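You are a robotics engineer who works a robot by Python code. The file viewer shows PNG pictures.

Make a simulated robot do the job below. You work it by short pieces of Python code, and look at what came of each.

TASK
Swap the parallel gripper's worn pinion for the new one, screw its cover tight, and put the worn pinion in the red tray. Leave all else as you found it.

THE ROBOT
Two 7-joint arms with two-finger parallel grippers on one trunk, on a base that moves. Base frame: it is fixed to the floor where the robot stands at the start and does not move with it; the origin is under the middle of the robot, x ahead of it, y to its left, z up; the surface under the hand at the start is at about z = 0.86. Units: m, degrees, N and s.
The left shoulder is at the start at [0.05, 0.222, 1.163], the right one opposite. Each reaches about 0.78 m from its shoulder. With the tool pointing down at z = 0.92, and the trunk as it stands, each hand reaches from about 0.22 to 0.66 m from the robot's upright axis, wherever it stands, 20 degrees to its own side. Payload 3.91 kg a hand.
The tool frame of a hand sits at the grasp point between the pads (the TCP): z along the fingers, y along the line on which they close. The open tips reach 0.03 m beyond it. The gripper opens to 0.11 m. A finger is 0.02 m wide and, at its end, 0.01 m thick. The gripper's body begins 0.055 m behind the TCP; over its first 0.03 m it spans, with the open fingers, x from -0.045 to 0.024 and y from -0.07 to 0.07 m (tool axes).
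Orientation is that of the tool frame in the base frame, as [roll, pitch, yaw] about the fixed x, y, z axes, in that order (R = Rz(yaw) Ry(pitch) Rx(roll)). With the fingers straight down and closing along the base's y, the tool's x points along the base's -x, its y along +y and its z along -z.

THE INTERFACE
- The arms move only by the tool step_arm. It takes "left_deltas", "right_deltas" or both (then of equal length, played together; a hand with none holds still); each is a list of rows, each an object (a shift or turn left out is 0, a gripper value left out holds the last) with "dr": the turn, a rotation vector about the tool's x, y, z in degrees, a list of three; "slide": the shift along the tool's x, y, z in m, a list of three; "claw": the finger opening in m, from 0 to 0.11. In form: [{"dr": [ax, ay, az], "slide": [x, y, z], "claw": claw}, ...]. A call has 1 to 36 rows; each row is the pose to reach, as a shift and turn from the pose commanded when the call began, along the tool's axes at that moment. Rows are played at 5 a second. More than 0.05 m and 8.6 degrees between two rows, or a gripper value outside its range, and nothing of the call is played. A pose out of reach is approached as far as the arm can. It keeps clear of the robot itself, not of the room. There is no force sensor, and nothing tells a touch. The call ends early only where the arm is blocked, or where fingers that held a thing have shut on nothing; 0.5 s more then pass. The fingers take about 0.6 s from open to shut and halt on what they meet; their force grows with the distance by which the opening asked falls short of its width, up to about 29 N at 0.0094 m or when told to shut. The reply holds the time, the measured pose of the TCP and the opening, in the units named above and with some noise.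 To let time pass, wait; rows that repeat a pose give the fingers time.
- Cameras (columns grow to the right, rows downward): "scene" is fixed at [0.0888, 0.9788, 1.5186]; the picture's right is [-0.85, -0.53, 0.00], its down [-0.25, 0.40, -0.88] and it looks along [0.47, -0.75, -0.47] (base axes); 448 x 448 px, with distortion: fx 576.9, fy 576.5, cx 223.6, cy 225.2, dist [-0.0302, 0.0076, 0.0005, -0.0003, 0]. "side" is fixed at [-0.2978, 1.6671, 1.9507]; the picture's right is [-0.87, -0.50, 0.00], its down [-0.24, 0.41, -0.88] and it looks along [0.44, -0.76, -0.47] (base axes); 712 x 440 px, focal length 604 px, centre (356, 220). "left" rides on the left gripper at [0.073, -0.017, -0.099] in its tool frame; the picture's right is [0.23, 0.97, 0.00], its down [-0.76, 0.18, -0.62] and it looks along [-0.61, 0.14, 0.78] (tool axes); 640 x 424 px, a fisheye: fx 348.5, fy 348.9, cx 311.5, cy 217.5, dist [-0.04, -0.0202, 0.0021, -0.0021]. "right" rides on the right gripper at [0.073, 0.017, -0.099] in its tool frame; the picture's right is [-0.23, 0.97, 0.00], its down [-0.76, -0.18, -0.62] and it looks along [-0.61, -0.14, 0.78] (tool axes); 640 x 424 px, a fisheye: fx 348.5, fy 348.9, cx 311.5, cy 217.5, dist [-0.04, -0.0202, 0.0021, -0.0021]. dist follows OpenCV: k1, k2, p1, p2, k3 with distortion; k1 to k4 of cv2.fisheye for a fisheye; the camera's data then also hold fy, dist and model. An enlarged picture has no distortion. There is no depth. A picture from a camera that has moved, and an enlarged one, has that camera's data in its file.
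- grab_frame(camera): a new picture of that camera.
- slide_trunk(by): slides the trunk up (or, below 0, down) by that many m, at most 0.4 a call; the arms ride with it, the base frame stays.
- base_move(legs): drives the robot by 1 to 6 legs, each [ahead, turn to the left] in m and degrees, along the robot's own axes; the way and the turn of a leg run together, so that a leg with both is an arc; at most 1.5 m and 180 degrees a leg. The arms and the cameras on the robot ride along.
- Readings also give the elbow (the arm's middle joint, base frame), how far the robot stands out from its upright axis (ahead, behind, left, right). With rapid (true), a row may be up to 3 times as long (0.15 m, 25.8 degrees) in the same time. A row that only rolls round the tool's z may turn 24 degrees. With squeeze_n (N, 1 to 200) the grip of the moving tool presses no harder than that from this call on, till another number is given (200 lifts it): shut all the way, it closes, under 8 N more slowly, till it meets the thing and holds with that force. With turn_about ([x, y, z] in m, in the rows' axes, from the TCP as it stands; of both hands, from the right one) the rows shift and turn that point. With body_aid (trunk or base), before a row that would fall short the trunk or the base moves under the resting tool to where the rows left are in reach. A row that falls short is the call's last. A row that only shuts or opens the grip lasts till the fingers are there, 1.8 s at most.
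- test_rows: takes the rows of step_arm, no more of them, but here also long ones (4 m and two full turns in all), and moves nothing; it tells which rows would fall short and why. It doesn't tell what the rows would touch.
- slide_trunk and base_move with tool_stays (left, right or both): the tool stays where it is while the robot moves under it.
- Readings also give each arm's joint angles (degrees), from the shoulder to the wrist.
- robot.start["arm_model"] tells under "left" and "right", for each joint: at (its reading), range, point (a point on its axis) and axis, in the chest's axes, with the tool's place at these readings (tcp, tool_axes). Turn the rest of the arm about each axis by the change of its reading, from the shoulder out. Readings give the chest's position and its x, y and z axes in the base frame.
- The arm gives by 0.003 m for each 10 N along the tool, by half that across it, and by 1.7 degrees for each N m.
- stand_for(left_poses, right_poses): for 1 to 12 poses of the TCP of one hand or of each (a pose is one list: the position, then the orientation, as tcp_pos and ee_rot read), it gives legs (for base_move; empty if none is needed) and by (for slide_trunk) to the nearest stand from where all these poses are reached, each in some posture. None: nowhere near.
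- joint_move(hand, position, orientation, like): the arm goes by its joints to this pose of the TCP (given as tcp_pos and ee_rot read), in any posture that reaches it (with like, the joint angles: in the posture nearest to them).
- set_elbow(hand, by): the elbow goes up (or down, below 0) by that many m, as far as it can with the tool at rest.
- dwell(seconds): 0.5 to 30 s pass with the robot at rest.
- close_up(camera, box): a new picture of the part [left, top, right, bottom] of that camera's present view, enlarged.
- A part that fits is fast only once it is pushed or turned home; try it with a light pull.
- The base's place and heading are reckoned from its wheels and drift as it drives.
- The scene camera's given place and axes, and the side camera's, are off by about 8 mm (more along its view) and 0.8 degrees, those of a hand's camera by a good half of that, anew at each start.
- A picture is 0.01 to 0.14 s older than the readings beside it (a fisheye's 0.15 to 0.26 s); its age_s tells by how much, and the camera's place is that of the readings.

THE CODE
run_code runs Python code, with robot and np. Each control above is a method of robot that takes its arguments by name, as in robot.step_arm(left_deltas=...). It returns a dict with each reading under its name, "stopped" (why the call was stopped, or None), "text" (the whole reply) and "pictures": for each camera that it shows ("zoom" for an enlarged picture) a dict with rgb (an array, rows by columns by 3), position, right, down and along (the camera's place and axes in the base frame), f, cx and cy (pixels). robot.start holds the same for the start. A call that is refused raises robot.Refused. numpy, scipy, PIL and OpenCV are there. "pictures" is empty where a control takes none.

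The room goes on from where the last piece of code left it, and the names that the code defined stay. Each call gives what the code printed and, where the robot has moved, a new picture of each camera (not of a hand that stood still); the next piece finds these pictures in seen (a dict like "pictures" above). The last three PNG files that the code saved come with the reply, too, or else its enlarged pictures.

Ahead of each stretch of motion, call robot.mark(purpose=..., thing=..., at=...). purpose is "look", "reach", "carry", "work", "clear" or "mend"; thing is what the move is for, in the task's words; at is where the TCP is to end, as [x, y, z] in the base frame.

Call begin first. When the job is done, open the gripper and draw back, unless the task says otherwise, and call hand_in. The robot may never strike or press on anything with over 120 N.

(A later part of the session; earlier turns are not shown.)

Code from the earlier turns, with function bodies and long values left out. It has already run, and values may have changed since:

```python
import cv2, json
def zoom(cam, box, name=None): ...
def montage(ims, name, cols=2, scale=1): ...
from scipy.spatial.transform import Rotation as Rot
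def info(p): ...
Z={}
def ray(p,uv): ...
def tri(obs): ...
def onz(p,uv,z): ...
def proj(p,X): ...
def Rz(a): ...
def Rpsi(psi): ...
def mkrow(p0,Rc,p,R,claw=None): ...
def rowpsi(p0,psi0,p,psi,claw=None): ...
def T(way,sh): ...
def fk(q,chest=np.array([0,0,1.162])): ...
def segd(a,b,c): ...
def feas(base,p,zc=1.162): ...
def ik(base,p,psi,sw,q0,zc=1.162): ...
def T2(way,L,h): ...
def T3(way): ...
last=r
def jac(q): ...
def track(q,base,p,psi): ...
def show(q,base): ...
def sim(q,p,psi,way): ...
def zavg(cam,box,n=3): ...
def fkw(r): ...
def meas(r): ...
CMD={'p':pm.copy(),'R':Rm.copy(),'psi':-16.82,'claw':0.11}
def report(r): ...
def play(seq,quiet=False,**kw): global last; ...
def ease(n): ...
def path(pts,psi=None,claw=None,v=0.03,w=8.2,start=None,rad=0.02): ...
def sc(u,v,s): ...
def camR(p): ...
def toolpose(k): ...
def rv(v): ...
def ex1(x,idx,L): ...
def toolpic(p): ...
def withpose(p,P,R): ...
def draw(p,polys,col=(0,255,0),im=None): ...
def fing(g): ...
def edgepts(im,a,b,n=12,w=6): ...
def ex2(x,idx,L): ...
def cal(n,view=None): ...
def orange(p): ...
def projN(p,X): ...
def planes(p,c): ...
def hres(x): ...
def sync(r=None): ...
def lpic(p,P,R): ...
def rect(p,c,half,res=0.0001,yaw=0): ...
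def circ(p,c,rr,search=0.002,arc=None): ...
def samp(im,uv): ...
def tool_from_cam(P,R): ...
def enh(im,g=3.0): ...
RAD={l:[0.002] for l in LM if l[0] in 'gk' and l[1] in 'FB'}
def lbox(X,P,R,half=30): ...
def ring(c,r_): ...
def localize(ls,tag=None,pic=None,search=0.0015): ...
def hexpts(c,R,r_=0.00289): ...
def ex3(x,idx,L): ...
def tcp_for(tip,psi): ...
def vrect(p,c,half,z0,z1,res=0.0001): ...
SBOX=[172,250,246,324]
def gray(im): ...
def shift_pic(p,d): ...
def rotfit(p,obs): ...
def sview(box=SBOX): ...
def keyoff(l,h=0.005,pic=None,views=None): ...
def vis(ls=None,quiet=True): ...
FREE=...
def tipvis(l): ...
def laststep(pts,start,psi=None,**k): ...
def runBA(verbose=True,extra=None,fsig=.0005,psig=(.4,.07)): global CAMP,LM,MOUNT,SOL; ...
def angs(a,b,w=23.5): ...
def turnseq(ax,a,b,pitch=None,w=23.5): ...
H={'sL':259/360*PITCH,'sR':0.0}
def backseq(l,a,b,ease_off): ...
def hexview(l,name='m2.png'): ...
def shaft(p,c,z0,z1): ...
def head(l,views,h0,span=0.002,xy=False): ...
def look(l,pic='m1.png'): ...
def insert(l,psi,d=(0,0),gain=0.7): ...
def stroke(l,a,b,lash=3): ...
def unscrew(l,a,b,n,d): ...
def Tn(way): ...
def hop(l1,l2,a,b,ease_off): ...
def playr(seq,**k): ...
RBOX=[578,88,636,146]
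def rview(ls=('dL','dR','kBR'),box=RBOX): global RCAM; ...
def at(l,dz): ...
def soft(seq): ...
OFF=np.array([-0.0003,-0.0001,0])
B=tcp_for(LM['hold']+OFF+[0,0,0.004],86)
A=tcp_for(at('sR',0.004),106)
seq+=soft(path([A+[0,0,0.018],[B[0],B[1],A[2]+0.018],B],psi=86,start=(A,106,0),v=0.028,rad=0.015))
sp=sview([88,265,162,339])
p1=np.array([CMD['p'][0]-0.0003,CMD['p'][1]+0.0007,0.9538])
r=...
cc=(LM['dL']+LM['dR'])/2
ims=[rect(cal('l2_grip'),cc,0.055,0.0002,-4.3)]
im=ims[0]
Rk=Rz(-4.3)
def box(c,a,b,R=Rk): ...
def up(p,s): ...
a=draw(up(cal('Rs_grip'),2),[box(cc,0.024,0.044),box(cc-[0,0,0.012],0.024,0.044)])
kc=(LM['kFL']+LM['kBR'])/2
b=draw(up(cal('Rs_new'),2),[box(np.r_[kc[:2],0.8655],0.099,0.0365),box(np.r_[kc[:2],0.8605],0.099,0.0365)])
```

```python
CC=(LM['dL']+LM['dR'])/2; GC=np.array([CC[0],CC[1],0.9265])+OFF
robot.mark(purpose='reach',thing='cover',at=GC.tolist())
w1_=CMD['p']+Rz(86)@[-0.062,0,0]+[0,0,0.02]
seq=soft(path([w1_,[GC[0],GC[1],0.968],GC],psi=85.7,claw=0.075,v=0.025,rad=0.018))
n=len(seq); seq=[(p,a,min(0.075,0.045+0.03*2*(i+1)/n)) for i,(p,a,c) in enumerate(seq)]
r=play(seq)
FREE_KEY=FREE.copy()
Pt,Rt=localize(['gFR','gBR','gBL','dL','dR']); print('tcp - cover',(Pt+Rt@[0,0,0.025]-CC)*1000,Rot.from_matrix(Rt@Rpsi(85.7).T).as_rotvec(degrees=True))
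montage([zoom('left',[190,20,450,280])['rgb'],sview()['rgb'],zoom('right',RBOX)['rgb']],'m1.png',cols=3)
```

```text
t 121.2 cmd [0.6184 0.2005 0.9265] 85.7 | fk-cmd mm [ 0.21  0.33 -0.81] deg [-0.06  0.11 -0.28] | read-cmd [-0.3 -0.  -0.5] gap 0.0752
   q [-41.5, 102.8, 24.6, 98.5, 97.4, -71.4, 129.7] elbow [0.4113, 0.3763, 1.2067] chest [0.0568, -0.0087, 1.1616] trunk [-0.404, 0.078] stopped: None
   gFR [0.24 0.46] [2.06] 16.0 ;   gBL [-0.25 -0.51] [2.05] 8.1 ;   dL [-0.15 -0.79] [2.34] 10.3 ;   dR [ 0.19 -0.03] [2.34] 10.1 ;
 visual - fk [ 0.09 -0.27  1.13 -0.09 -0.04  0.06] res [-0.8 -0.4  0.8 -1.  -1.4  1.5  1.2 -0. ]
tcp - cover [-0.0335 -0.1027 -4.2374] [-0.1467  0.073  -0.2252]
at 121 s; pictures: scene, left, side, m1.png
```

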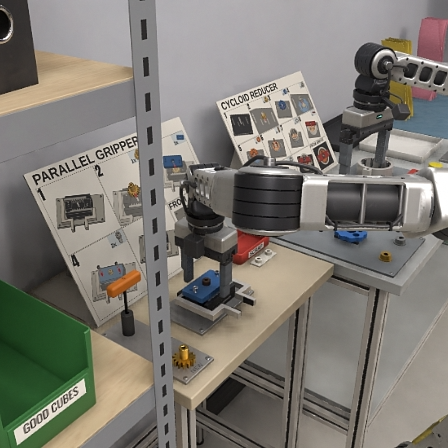

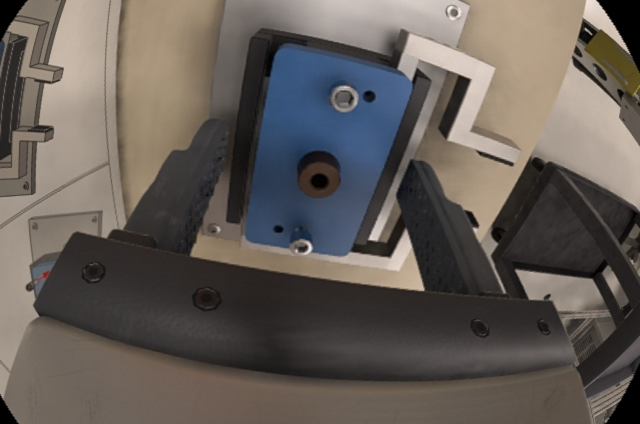

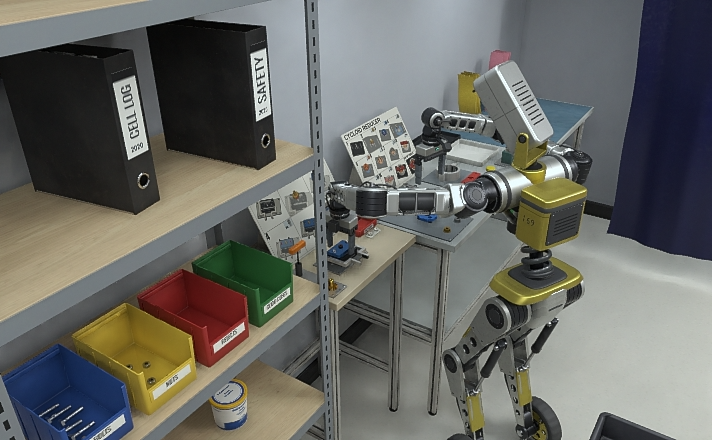

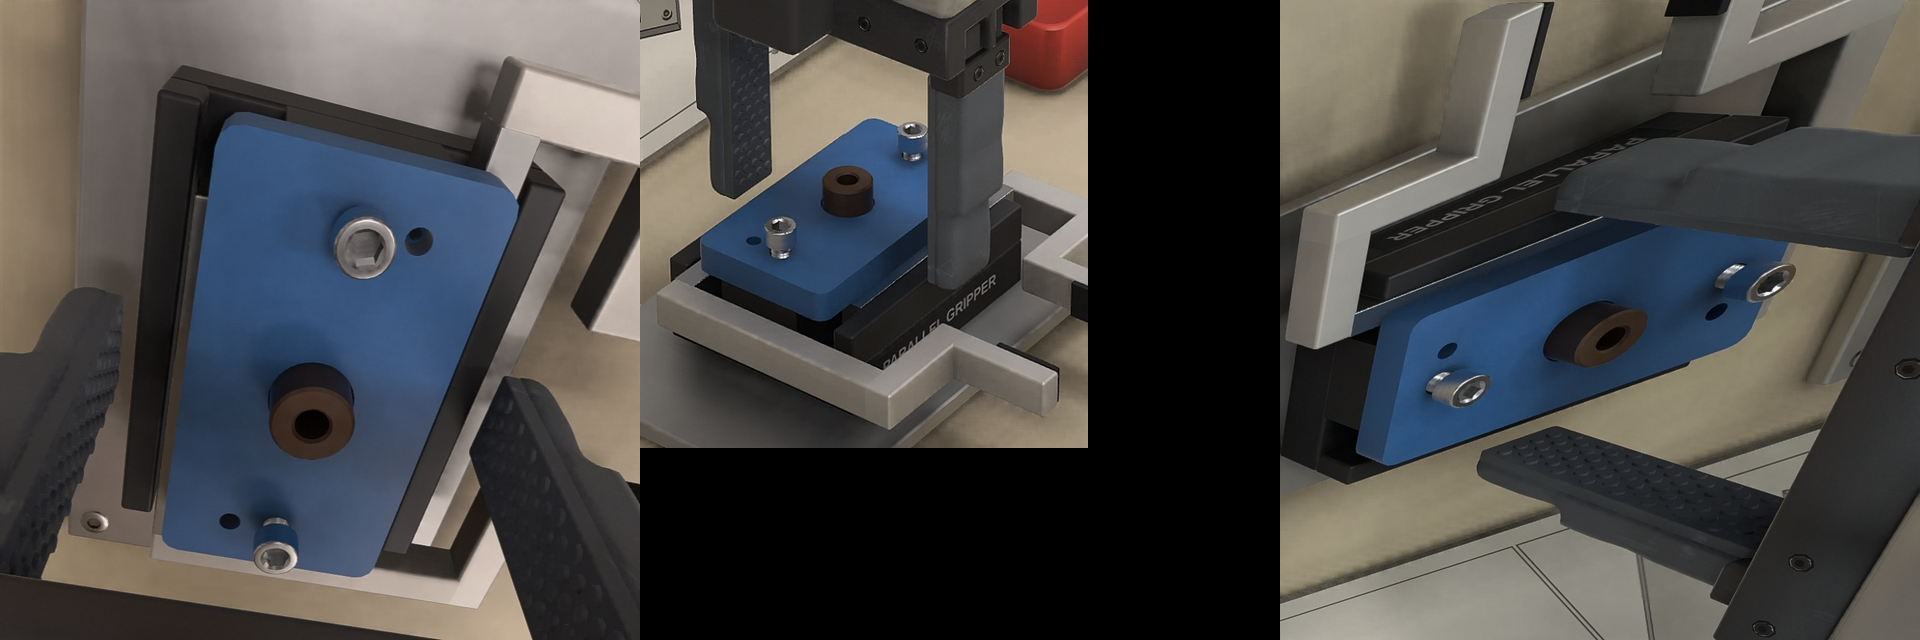

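```python
r=play([(GC,85.7,0.0)])
COV0={'l':zavg('left',[190,20,450,280]),'s':sview(),'r':zoom('right',RBOX),'fk':meas(last),'vis':localize(['gFR','gBL','dL','dR'])}
robot.mark(purpose='carry',thing='cover, with its loose screws, to the bench',at=[0.535,0.06,0.8925])
r=play([(GC+[0,0,z],85.7,None) for z in (0.001,0.003,0.0058,0.006)])
montage([zoom('left',[190,20,450,280])['rgb'],sview()['rgb'],zoom('right',RBOX)['rgb']],'m1.png',cols=3)
```

```text
t 122.2 cmd [0.6184 0.2005 0.9265] 85.7 | fk-cmd mm [ 0.21  0.33 -0.81] deg [-0.06  0.11 -0.28] | read-cmd [-0.1  0.2 -0.5] gap 0.0494
   q [-41.5, 102.8, 24.6, 98.5, 97.4, -71.4, 129.7] elbow [0.4113, 0.3763, 1.2067] chest [0.0568, -0.0087, 1.1616] trunk [-0.404, 0.078] stopped: None
   gFR [-0.39  0.11] [2.07] 16.0 ;   gBL [-1.58  0.18] [1.86] 2.8 dropped;   dL [-0.08  0.08] [2.37] 10.1 ;   dR [-0.03  0.03] [2.37] 9.7 ;
 visual - fk [-0.01 -0.01 -0.06 -0.05 -0.22  0.03] res [-0.8 -0.7 -0.5 -0.3  1.1  0.7]
t 123.3 cmd [0.6184 0.2005 0.9325] 85.7 | fk-cmd mm [ 0.32  0.15 -0.23] deg [-0.16  0.06 -0.24] | read-cmd [ 1.  -0.8  0.2] gap 0.0494
   q [-40.3, 102.4, 24.8, 98.7, 97.4, -72.7, 129.7] elbow [0.4079, 0.3789, 1.2038] chest [0.0569, -0.0087, 1.1616] trunk [-0.404, 0.078] stopped: None
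at 123 s; pictures: scene, left, side, m1.png
```

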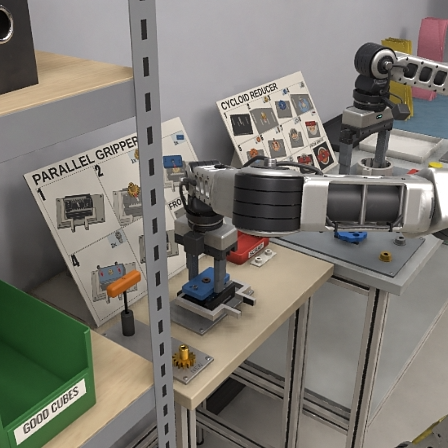

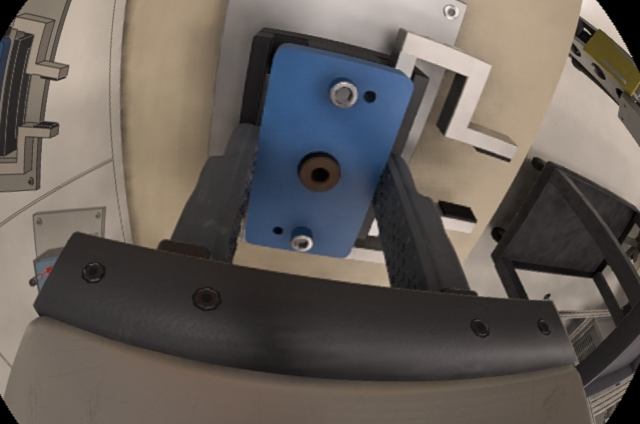

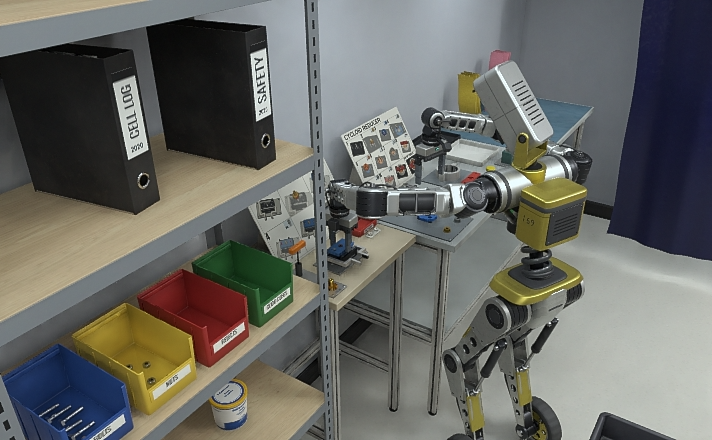

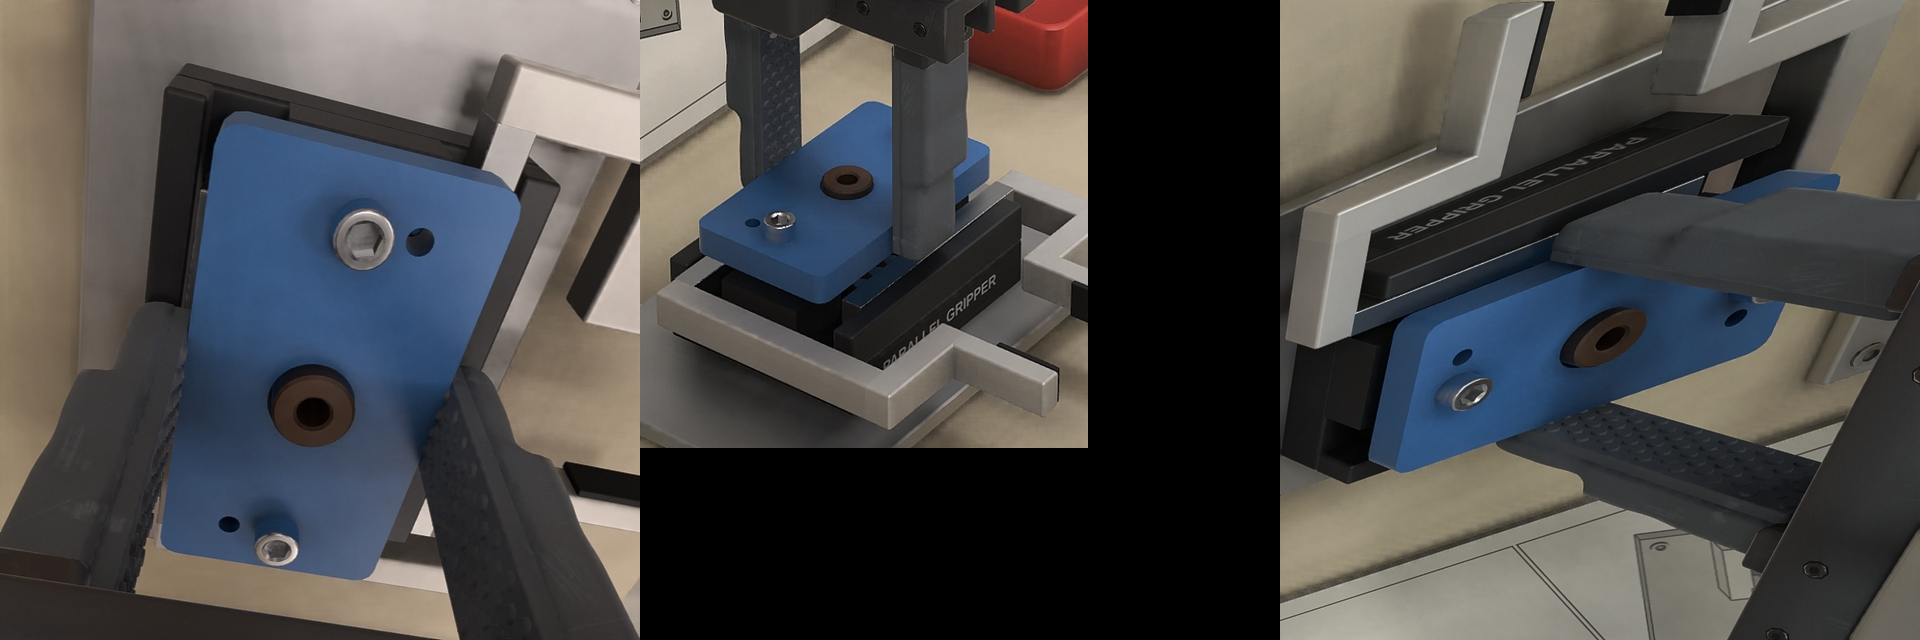

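```python
r=play(soft(path([GC+[0,0,0.026]],v=0.007)))
COV1={'l':zavg('left',[190,20,450,280]),'s':sview(),'r':zoom('right',RBOX),'fk':meas(last)}
montage([COV1[k]['rgb'] for k in 'lsr'],'m1.png',cols=3)
PARK=np.array([0.535,0.06,0.9265-0.034])
Tn([(GC+[0,0,0.04],85.7),([PARK[0],PARK[1],0.96],70),(PARK,70)])
q=sim(last['left_joint angles'],CMD['p'],85.7,[([PARK[0],PARK[1],0.96],70),(PARK,70)])
```

```text
t 124.9 cmd [0.6184 0.2005 0.9525] 85.7 | fk-cmd mm [-0.83 -0.2  -0.15] deg [-0.13  0.08 -0.2 ] | read-cmd [-0.1 -0.1  0.3] gap 0.0494
   q [-36.6, 101.5, 25.2, 99.4, 97.5, -76.8, 129.9] elbow [0.4034, 0.3847, 1.2047] chest [0.0569, -0.0087, 1.1616] trunk [-0.404, 0.078] stopped: None
every row is in reach
[np.float64(0.535), np.float64(0.06), 0.96] 70 [-46. 121.  33. 117. 102. -66. 145.] [0.4477 0.3106 1.2636] 0.17 0.126
[0.535  0.06   0.8925] 70 [-57. 124.  31. 115.  95. -56. 148.] [0.4671 0.2894 1.244 ] 0.187 0.17
at 125 s; pictures: scene, left, side, m1.png
```

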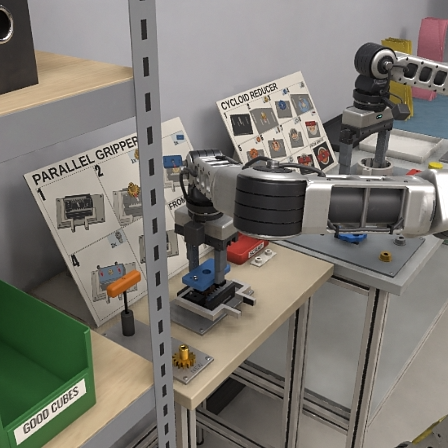

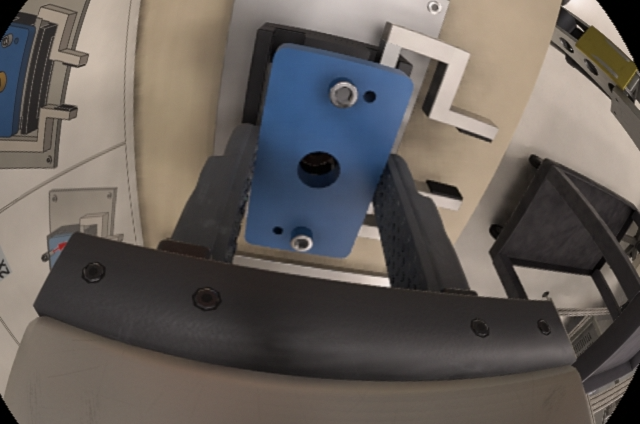

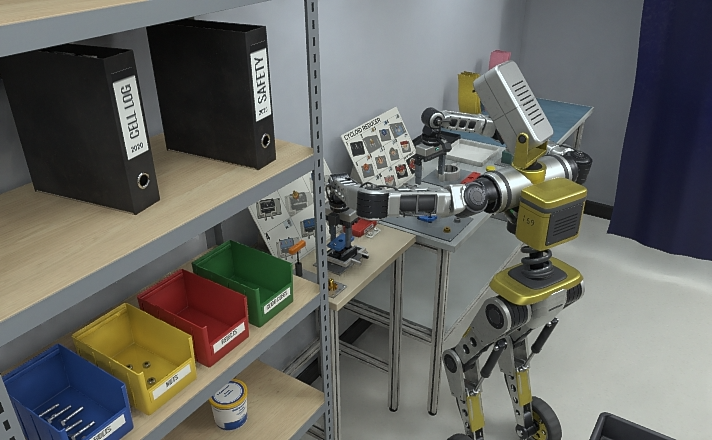

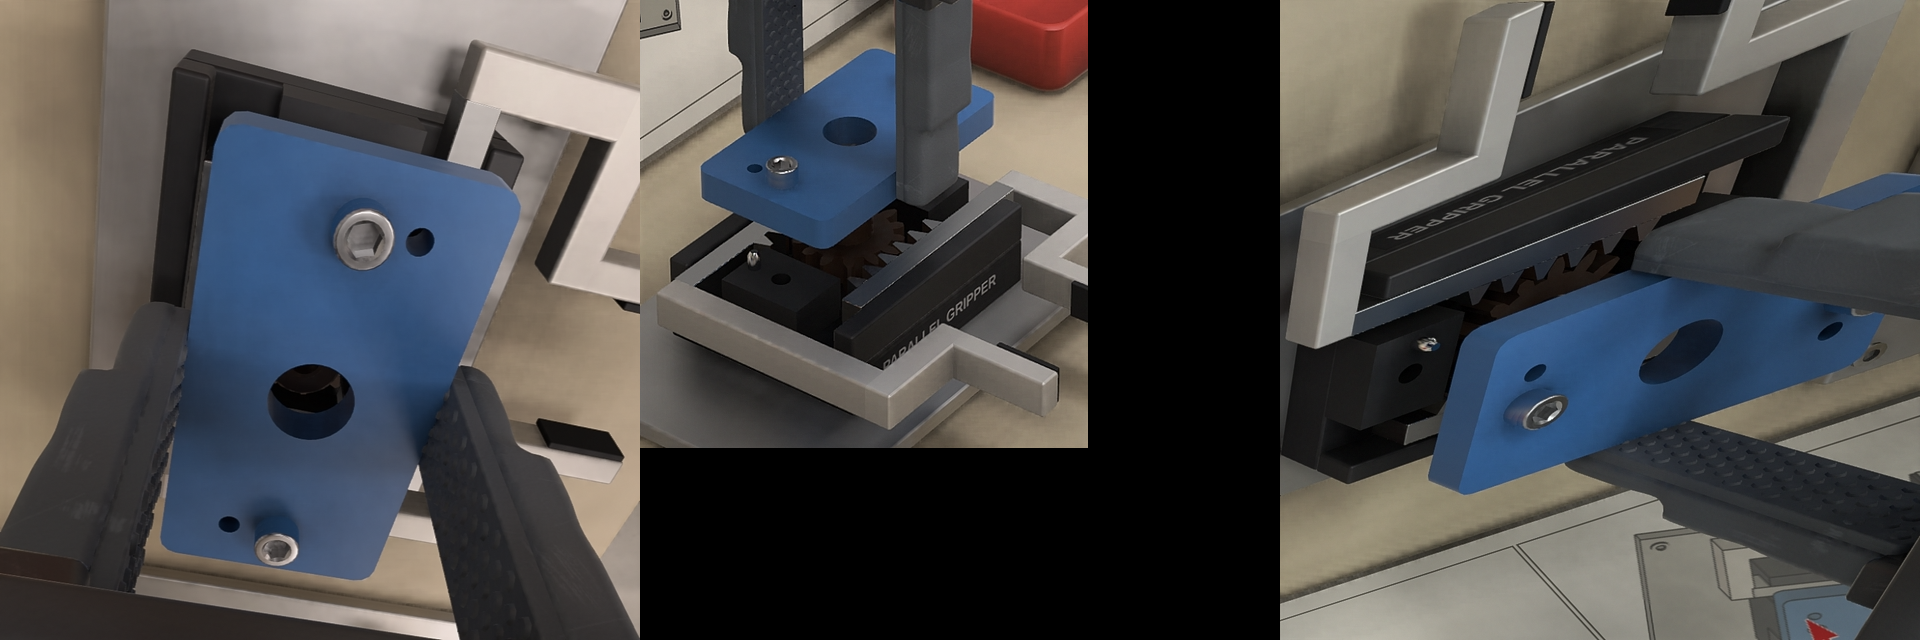

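```python
seq=path([GC+[0,0,0.042],[PARK[0],PARK[1],GC[2]+0.036],PARK+[0,0,0.009]],psi=70,v=0.02,rad=0.03)
seq+=[(PARK+[0,0,z],70,None) for z in (0.006,0.0035,0.0016,0.0015)]
r=play(seq)
sp=sview([235,235,309,309])
montage([zoom('left',[190,20,450,280])['rgb'],sp['rgb'],zoom('right',RBOX)['rgb']],'m1.png',cols=3)
```

```text
t 128.9 cmd [0.535 0.06  0.894] 70 | fk-cmd mm [ 0.29 -0.14 -0.21] deg [-0.08 -0.23  0.09] | read-cmd [0.  0.3 0.7] gap 0.0494
   q [-54.7, 126.0, 28.3, 115.3, 96.5, -53.4, 148.2] elbow [0.4661, 0.2838, 1.2541] chest [0.0569, -0.0087, 1.1617] trunk [-0.404, 0.078] stopped: None
at 129 s; pictures: scene, left, side, m1.png
```

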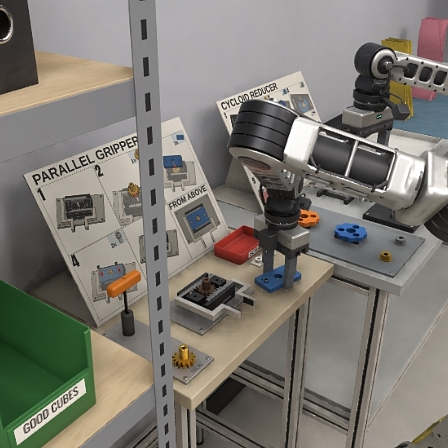

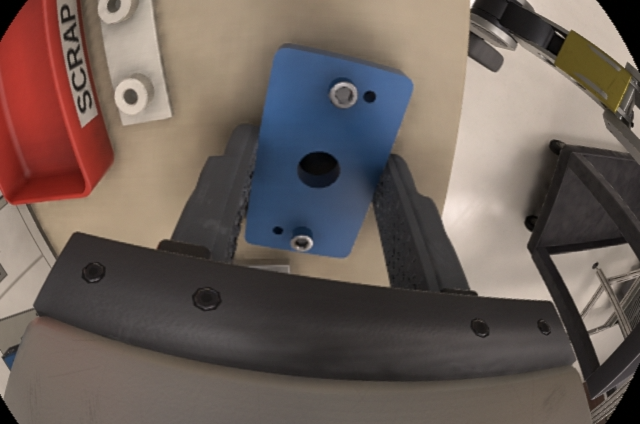

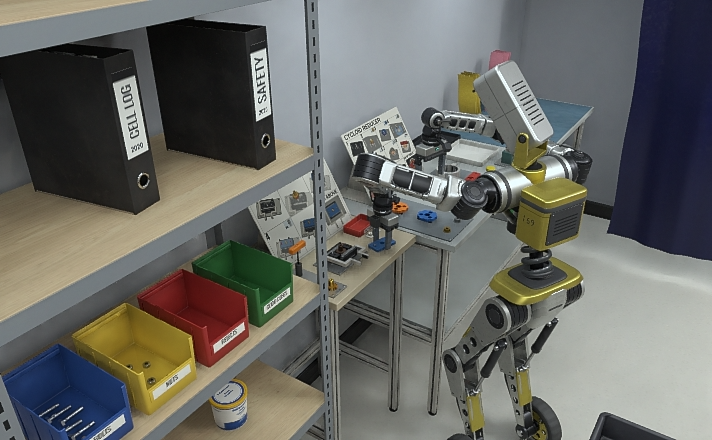

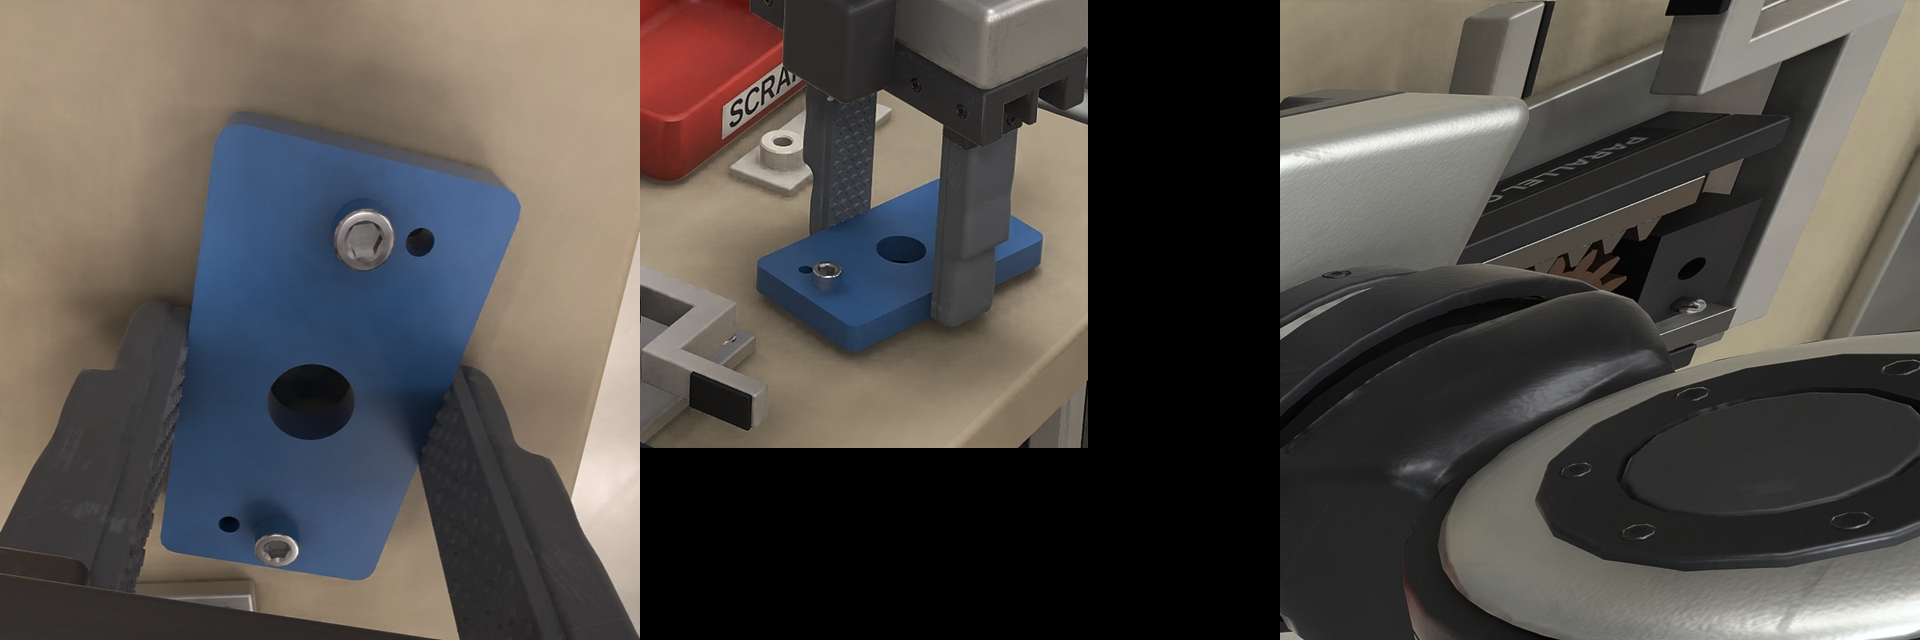

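```python
Z['s_open']=zavg('scene',SBOX)
r=play([(PARK+[0,0,z],70,None) for z in (0.0,-0.0014,-0.0015)])
sp=sview([235,235,309,309])
montage([zoom('left',[190,20,450,280])['rgb'],sp['rgb']],'m1.png',cols=2); montage([Z['s_open']['rgb']],'m2.png',cols=1,scale=2)
```

```text
t 130.0 cmd [0.535 0.06  0.891] 70 | fk-cmd mm [-0.23  0.5   0.69] deg [-0.07 -0.31  0.1 ] | read-cmd [-0.2  0.3 -0.2] gap 0.0494
   q [-53.9, 127.2, 26.4, 115.4, 97.0, -51.7, 148.3] elbow [0.4668, 0.2793, 1.2573] chest [0.0569, -0.0087, 1.1609] trunk [-0.404, 0.078] stopped: None
at 130 s; pictures: scene, side, m1.png, m2.png
```

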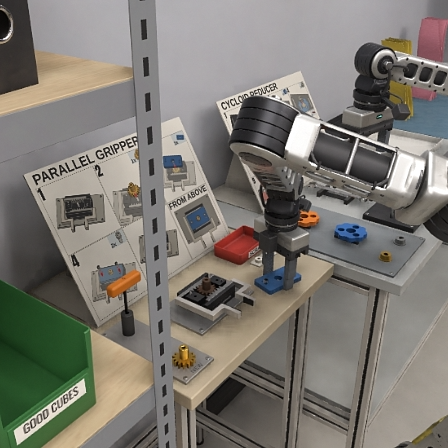

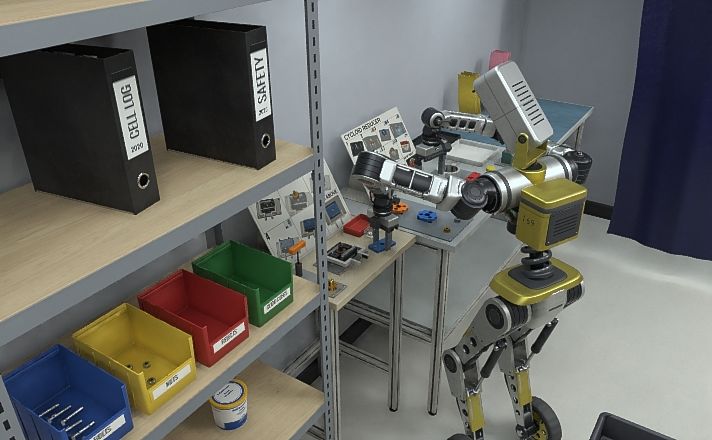

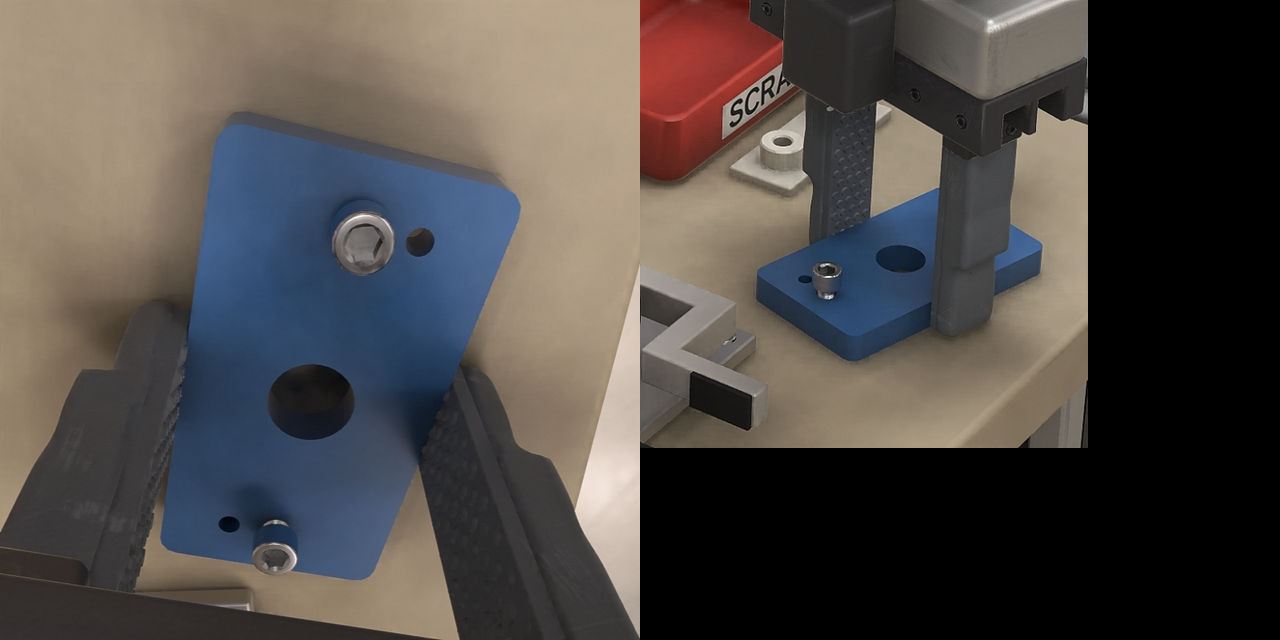

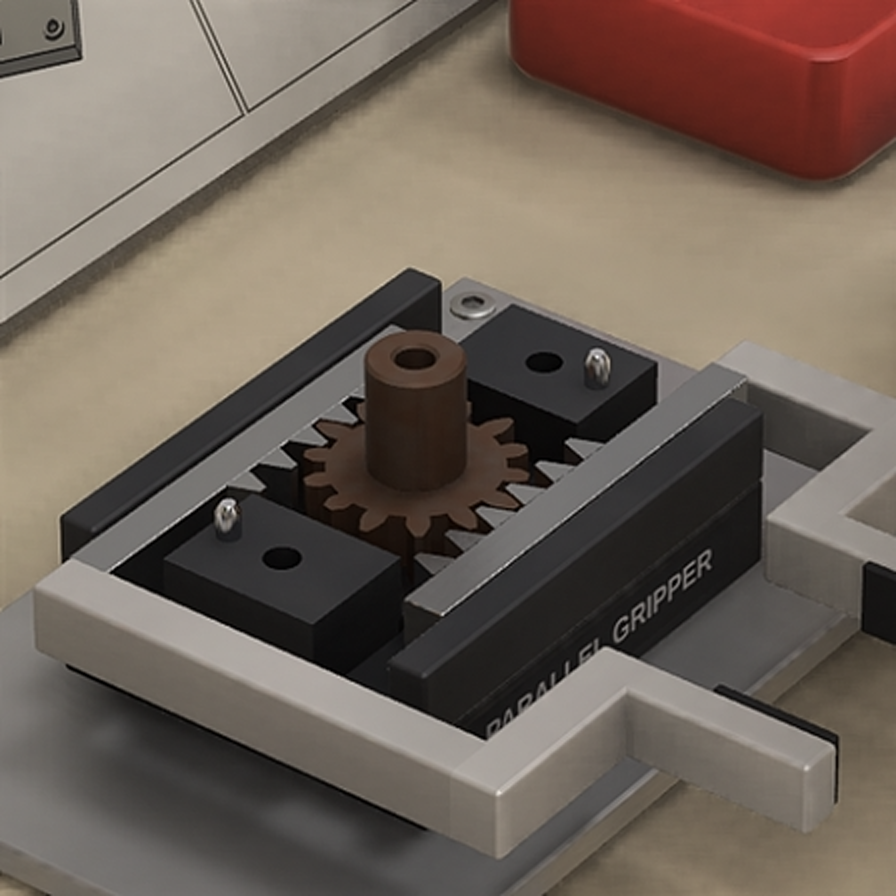

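```python
PARK=CMD['p']-[0,0,0.0006]
robot.mark(purpose='clear',thing='cover',at=(PARK+[0,0,0.06]).tolist())
r=play([(PARK,70,None),(PARK,70,0.066)])
PARKFK=meas(last); Z['l_park']=zavg('left',[190,20,450,280]); Z['s_park']=zavg('scene',[235,235,309,309])
GW=np.array([CC[0],CC[1],0.9295])+OFF
robot.mark(purpose='reach',thing='worn pinion',at=GW.tolist())
seq=soft(path([[PARK[0],PARK[1],0.965],[GW[0],GW[1],0.97],GW],psi=85.7,claw=0.05,v=0.025,rad=0.022))
r=play(seq)
Pt,Rt=localize(['gFR','gBR','gBL']); print('tcp - hub',(Pt+Rt@[0,0,0.02]-LM['worn'])*1000,Rot.from_matrix(Rt@Rpsi(85.7).T).as_rotvec(degrees=True))
WORN0={'l':zavg('left',[240,80,400,240]),'vis':(Pt,Rt)}
montage([WORN0['l']['rgb'],sview()['rgb'],zoom('scene',[235,235,309,309])['rgb'],zoom('right',RBOX)['rgb']],'m1.png',cols=2)
```

```text
t 130.6 cmd [0.535  0.06   0.8904] 70 | fk-cmd mm [-0.55 -0.04  0.18] deg [ 0.01 -0.24 -0.02] | read-cmd [-0.6  0.4 -1.1] gap 0.0663
   q [-54.2, 127.4, 26.5, 115.3, 97.0, -51.6, 148.3] elbow [0.4659, 0.2777, 1.2581] chest [0.0568, -0.0087, 1.1609] trunk [-0.404, 0.078] stopped: None
t 133.6 cmd [0.6184 0.2005 0.9295] 85.7 | fk-cmd mm [-0.28  0.4  -0.02] deg [ 0.4  -0.01 -0.29] | read-cmd [-0.1 -1.  -1.7] gap 0.0514
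   q [-34.9, 106.9, 15.0, 98.9, 101.0, -67.8, 129.4] elbow [0.4109, 0.3681, 1.2269] chest [0.0568, -0.0087, 1.1609] trunk [-0.404, 0.078] stopped: None
   gFR [-0.11  0.33] [2.08] 16.1 ;   gBL [ 0.02 -1.1 ] [1.94] 3.1 dropped;
 visual - fk [ 0.08 -0.3  -0.03 -0.01 -0.    0.01] res [-0. -0.]
tcp - hub [-0.457   0.2341 -4.9635] [ 0.3916 -0.0192 -0.2718]
at 134 s; pictures: scene, left, side, m1.png
```

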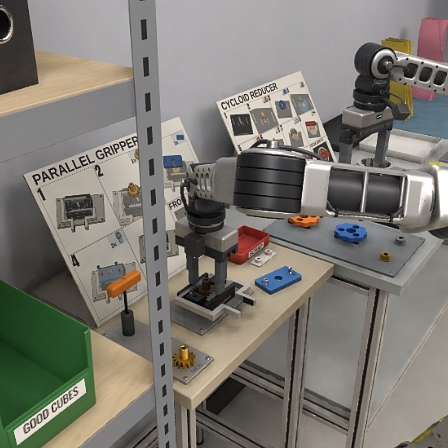

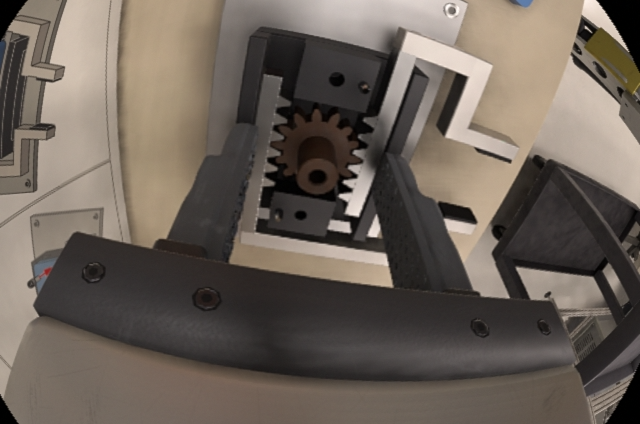

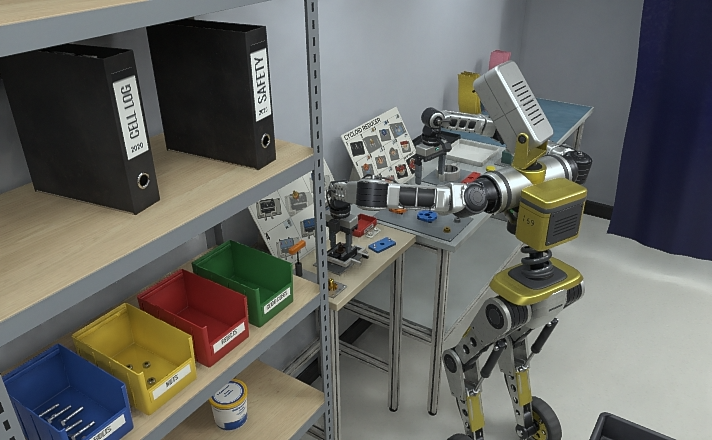

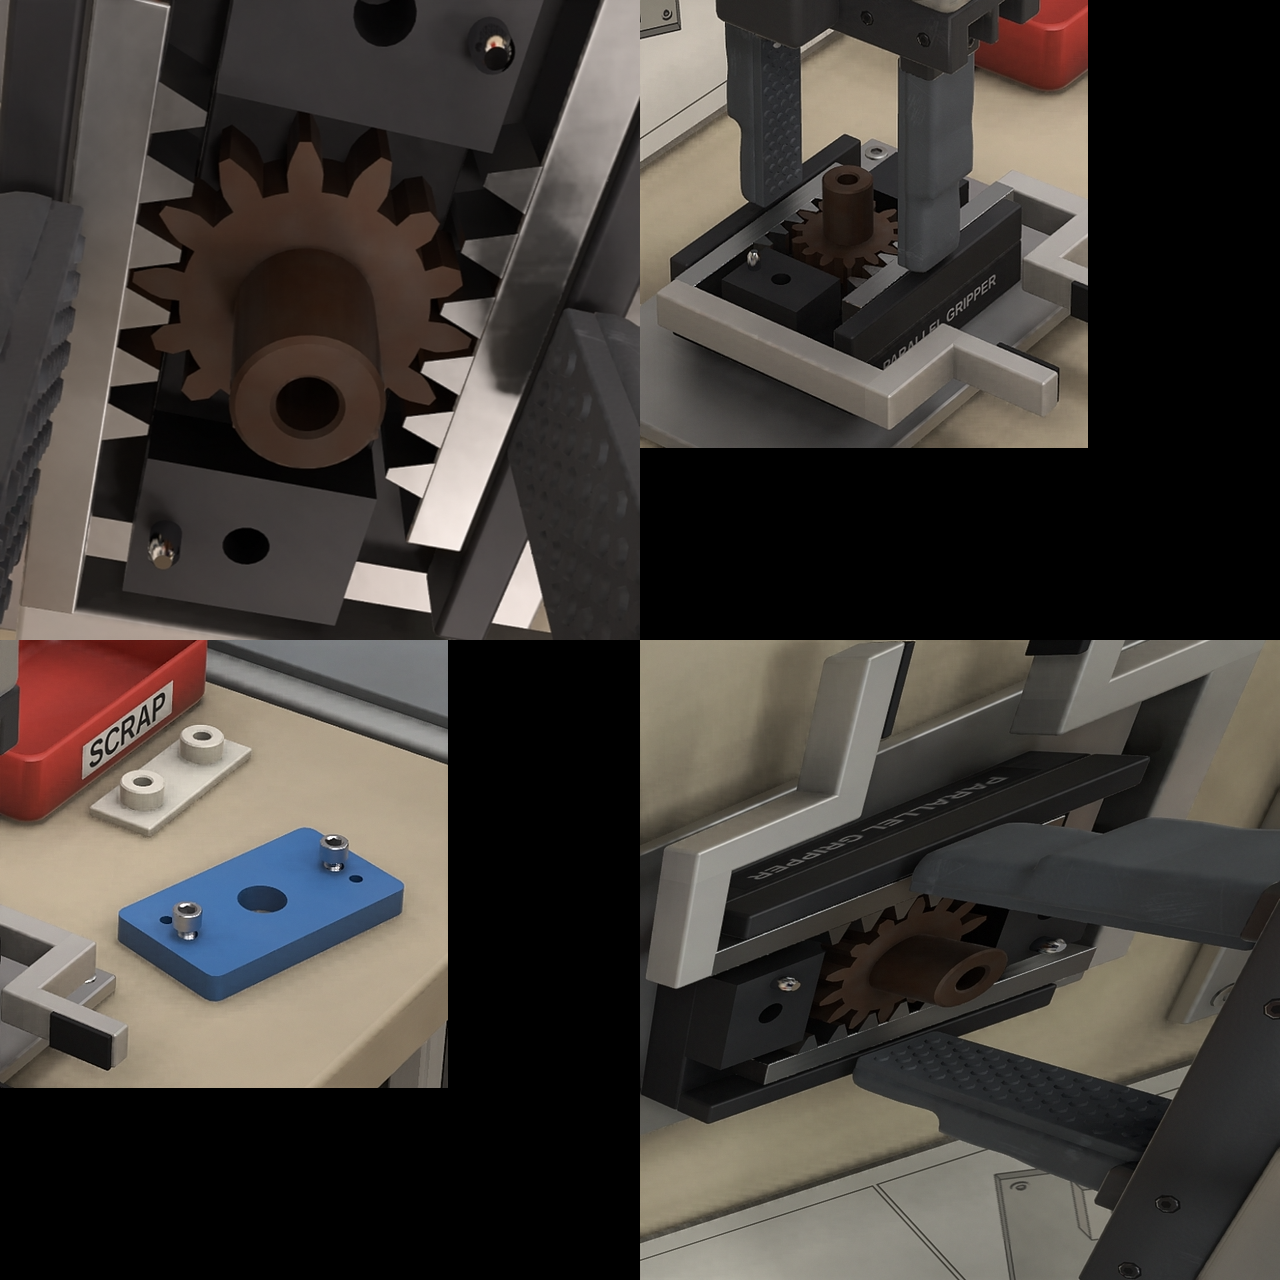

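```python
so=cal('s_open',('scene',''))
LM['tL']=np.r_[LM['sL'][:2],0.8941]; LM['tR']=np.r_[LM['sR'][:2],0.8941]; RAD['tL']=RAD['tR']=[0.003]
for l in ('tL','tR'): uv,c,rr,sco=circ(so,LM[l],RAD[l]); print(l,(c-LM[l])*1000,rr,sco)
Pt,Rt=localize(['gFR','tL','tR','worn'],pic='m2.png'); WORN0['vis']=(Pt,Rt); print('tcp - hub',(Pt+Rt@[0,0,0.02]-LM['worn'])*1000,Rot.from_matrix(Rt@Rpsi(85.7).T).as_rotvec(degrees=True))
pw=lpic(WORN0['l'],Pt,Rt)
def gearview(p,c,N=None,ph=0,g=1.0):
    im=enh(rect(p,c,0.03,0.0001,-4.3),g); cv2.circle(im,(300,300),200,(0,255,0),1,cv2.LINE_AA); cv2.circle(im,(300,300),80,(0,255,0),1,cv2.LINE_AA)
    if N:
        for t in np.radians(ph+4.3+np.arange(N)*360/N): cv2.line(im,(int(round(300-150*np.sin(t))),int(round(300-150*np.cos(t)))),(int(round(300-230*np.sin(t))),int(round(300-230*np.cos(t)))),(0,255,255),1,cv2.LINE_AA)
    return im
cw=np.r_[LM['worn'][:2],0.8928]; cn=np.r_[LM['new'][:2],0.8738]
montage([gearview(pw,cw,g=1.6),gearview(so,cw,g=1.6),gearview(cal('l4_new'),cn),gearview(cal('l7_new'),cn)],'m1.png')
```

```text
tL [ 1.448  -2.2862  0.    ] [3.0405] 6.917253885190702
tR [ 1.6699 -2.581   0.    ] [3.0308] 6.81474708779697
   gFR [-0.11  0.33] [2.08] 16.1 ;   tL [-0.36  2.25] [3.11] 9.4 ;   tR [-0.26  1.08] [3.13] 9.9 ;   worn [0.07 0.5 ] [3.27] 8.2 ;
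 visual - fk [ 0.02 -0.47 -1.51 -0.18  0.   -0.27] res [ 0.7  1.5 -0.1 -4.1 -4.  -3.   2.  15.4]
tcp - hub [-0.5184  0.0003 -6.4447] [ 0.2183 -0.0159 -0.558 ]
at 134 s; pictures: m2.png, m1.png
```

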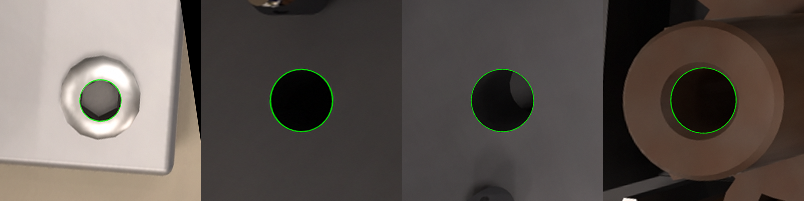

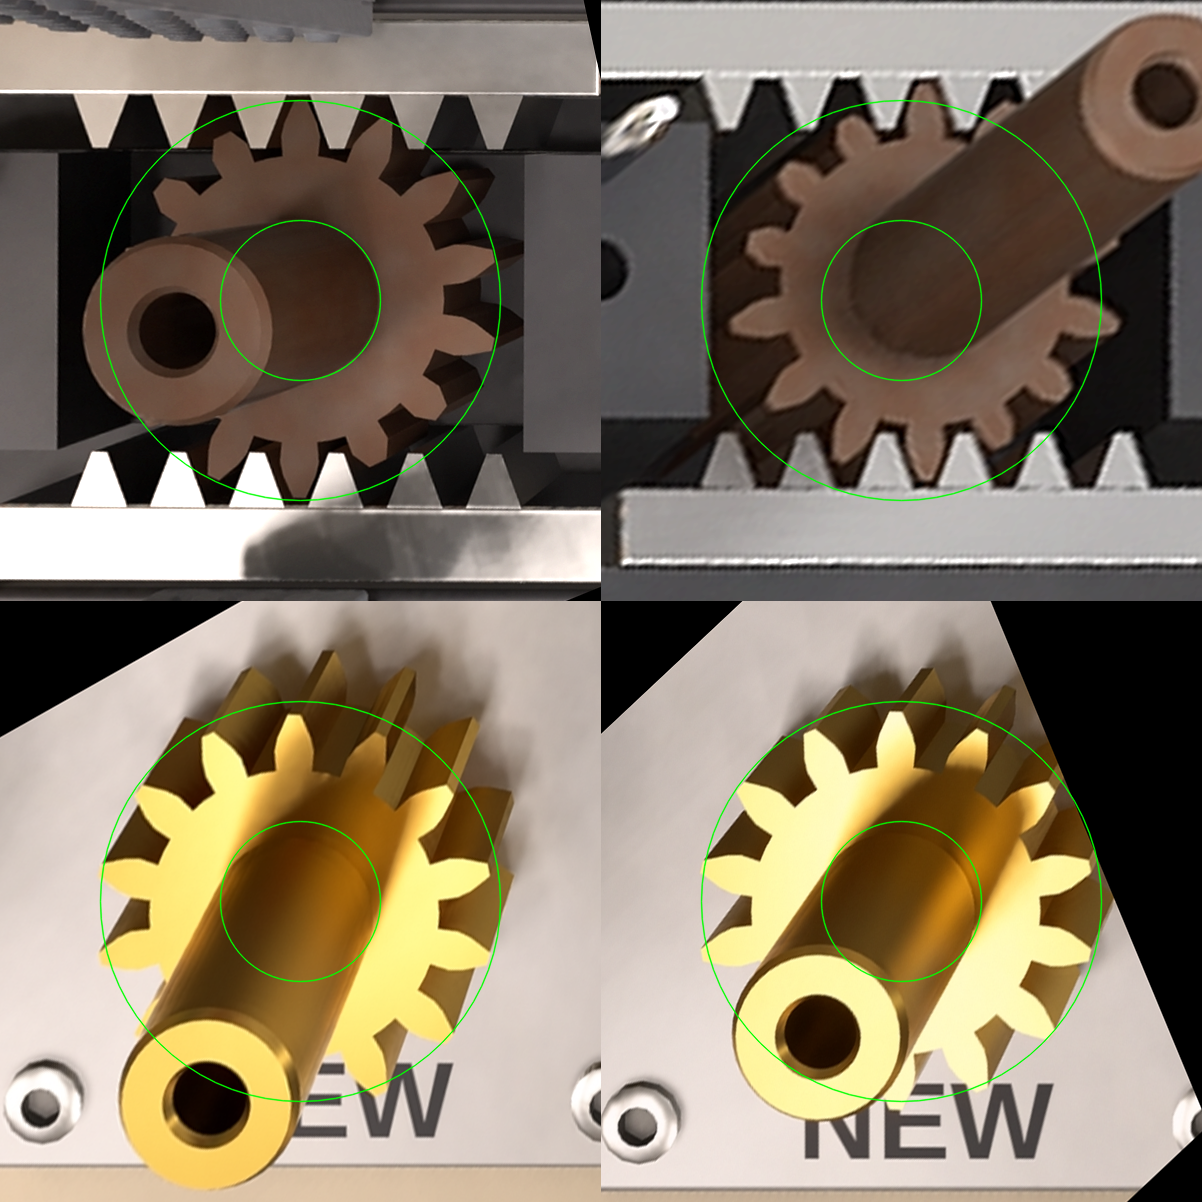

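```python
LM['tL'][2]=LM['tR'][2]=0.896
for l in ('tL','tR'): uv,c,rr,sco=circ(so,LM[l],RAD[l]); print(l,(c-LM[l])*1000,rr,sco)
Pt,Rt=localize(['gFR','tL','tR']); WORN0['vis']=(Pt,Rt); e=Pt+Rt@[0,0,0.02]-LM['worn']; print('tcp - hub',e*1000,Rot.from_matrix(Rt@Rpsi(85.7).T).as_rotvec(degrees=True))
GW=CMD['p']-np.r_[np.clip(e[:2],-0.001,0.001)*0.7,0]
r=play([(GW,85.7,0.03),(GW,85.7,0.0)])
WORN1={'l':zavg('left',[240,80,400,240]),'s':sview(),'r':zoom('right',RBOX),'vis':localize(['gFR','tL','tR'])}
robot.mark(purpose='carry',thing='worn pinion to the red tray',at=[0.655,0.015,0.908])
r=play(soft(path([GW+[0,0,0.034]],v=0.008)))
WORN2={'l':zavg('left',[240,80,400,240]),'s':sview(),'r':zoom('right',RBOX),'vis':localize(['gFR','tR'])}
montage([WORN1[k]['rgb'] for k in 'lsr']+[WORN2[k]['rgb'] for k in 'lsr'],'m1.png',cols=3)
p=cal('s1_hold')
for z in (0.883,0.886): print([onz(p,sc(u,v,2),z) for u,v in ((410,183),(362,545))])
print([onz(p,sc(360,668,2),0.860)])
```

```text
tL [-0.1085 -0.0477  0.    ] [3.0333] 6.922673359489568
tR [ 0.1237 -0.1291  0.    ] [3.0237] 6.8201052921567715
   gFR [-0.11  0.33] [2.08] 15.2 ;   tL [-0.21  0.73] [3.07] 9.5 ;   tR [-0.04  0.55] [3.07] 10.2 ;
 visual - fk [ 0.07 -0.46 -0.35  0.01 -0.02 -0.12] res [-0.1  0.  -0.4 -0.   0.4 -0.1]
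tcp - hub [-0.4571  0.0843 -5.286 ] [ 0.4142 -0.0365 -0.4034]
t 134.6 cmd [0.6187 0.2005 0.9295] 85.7 | fk-cmd mm [-0.81  0.58 -0.37] deg [ 0.33  0.03 -0.33] | read-cmd [-0.1 -0.8 -1.4] gap 0.0151
   q [-34.9, 106.8, 15.0, 98.9, 101.0, -67.8, 129.3] elbow [0.4109, 0.3681, 1.2269] chest [0.0569, -0.0087, 1.1609] trunk [-0.404, 0.078] stopped: None
   gFR [-0.58  0.17] [2.08] 16.1 ;   tL [-0.55  0.29] [3.02] 6.9 ;   tR [-0.39  0.29] [3.07] 10.9 ;
 visual - fk [ 0.39 -0.28 -0.1   0.05 -0.11 -0.07] res [-0.5 -0.2 -0.7  0.2  0.9  0. ]
t 136.6 cmd [0.6187 0.2005 0.9635] 85.7 | fk-cmd mm [ 0.17 -0.43 -0.84] deg [ 0.35 -0.03 -0.23] | read-cmd [-0.9 -0.4 -0.9] gap 0.0151
   q [-29.9, 105.2, 17.1, 99.3, 100.9, -74.9, 129.4] elbow [0.4032, 0.3789, 1.2244] chest [0.0569, -0.0088, 1.1617] trunk [-0.404, 0.078] stopped: None
   tR [ 0.77 -0.68] [3.06] 10.5 ;
 visual - fk [-0.7   0.61  0.18  0.02  0.03 -0.02] res [0.1 0.1]
[array([ 0.6979, -0.0821,  0.883 ]), array([0.6367, 0.0415, 0.883 ])]
[array([ 0.6951, -0.0772,  0.886 ]), array([0.6343, 0.0459, 0.886 ])]
[array([0.6346, 0.0451, 0.86  ])]
at 137 s; pictures: scene, left, side, m1.png
```

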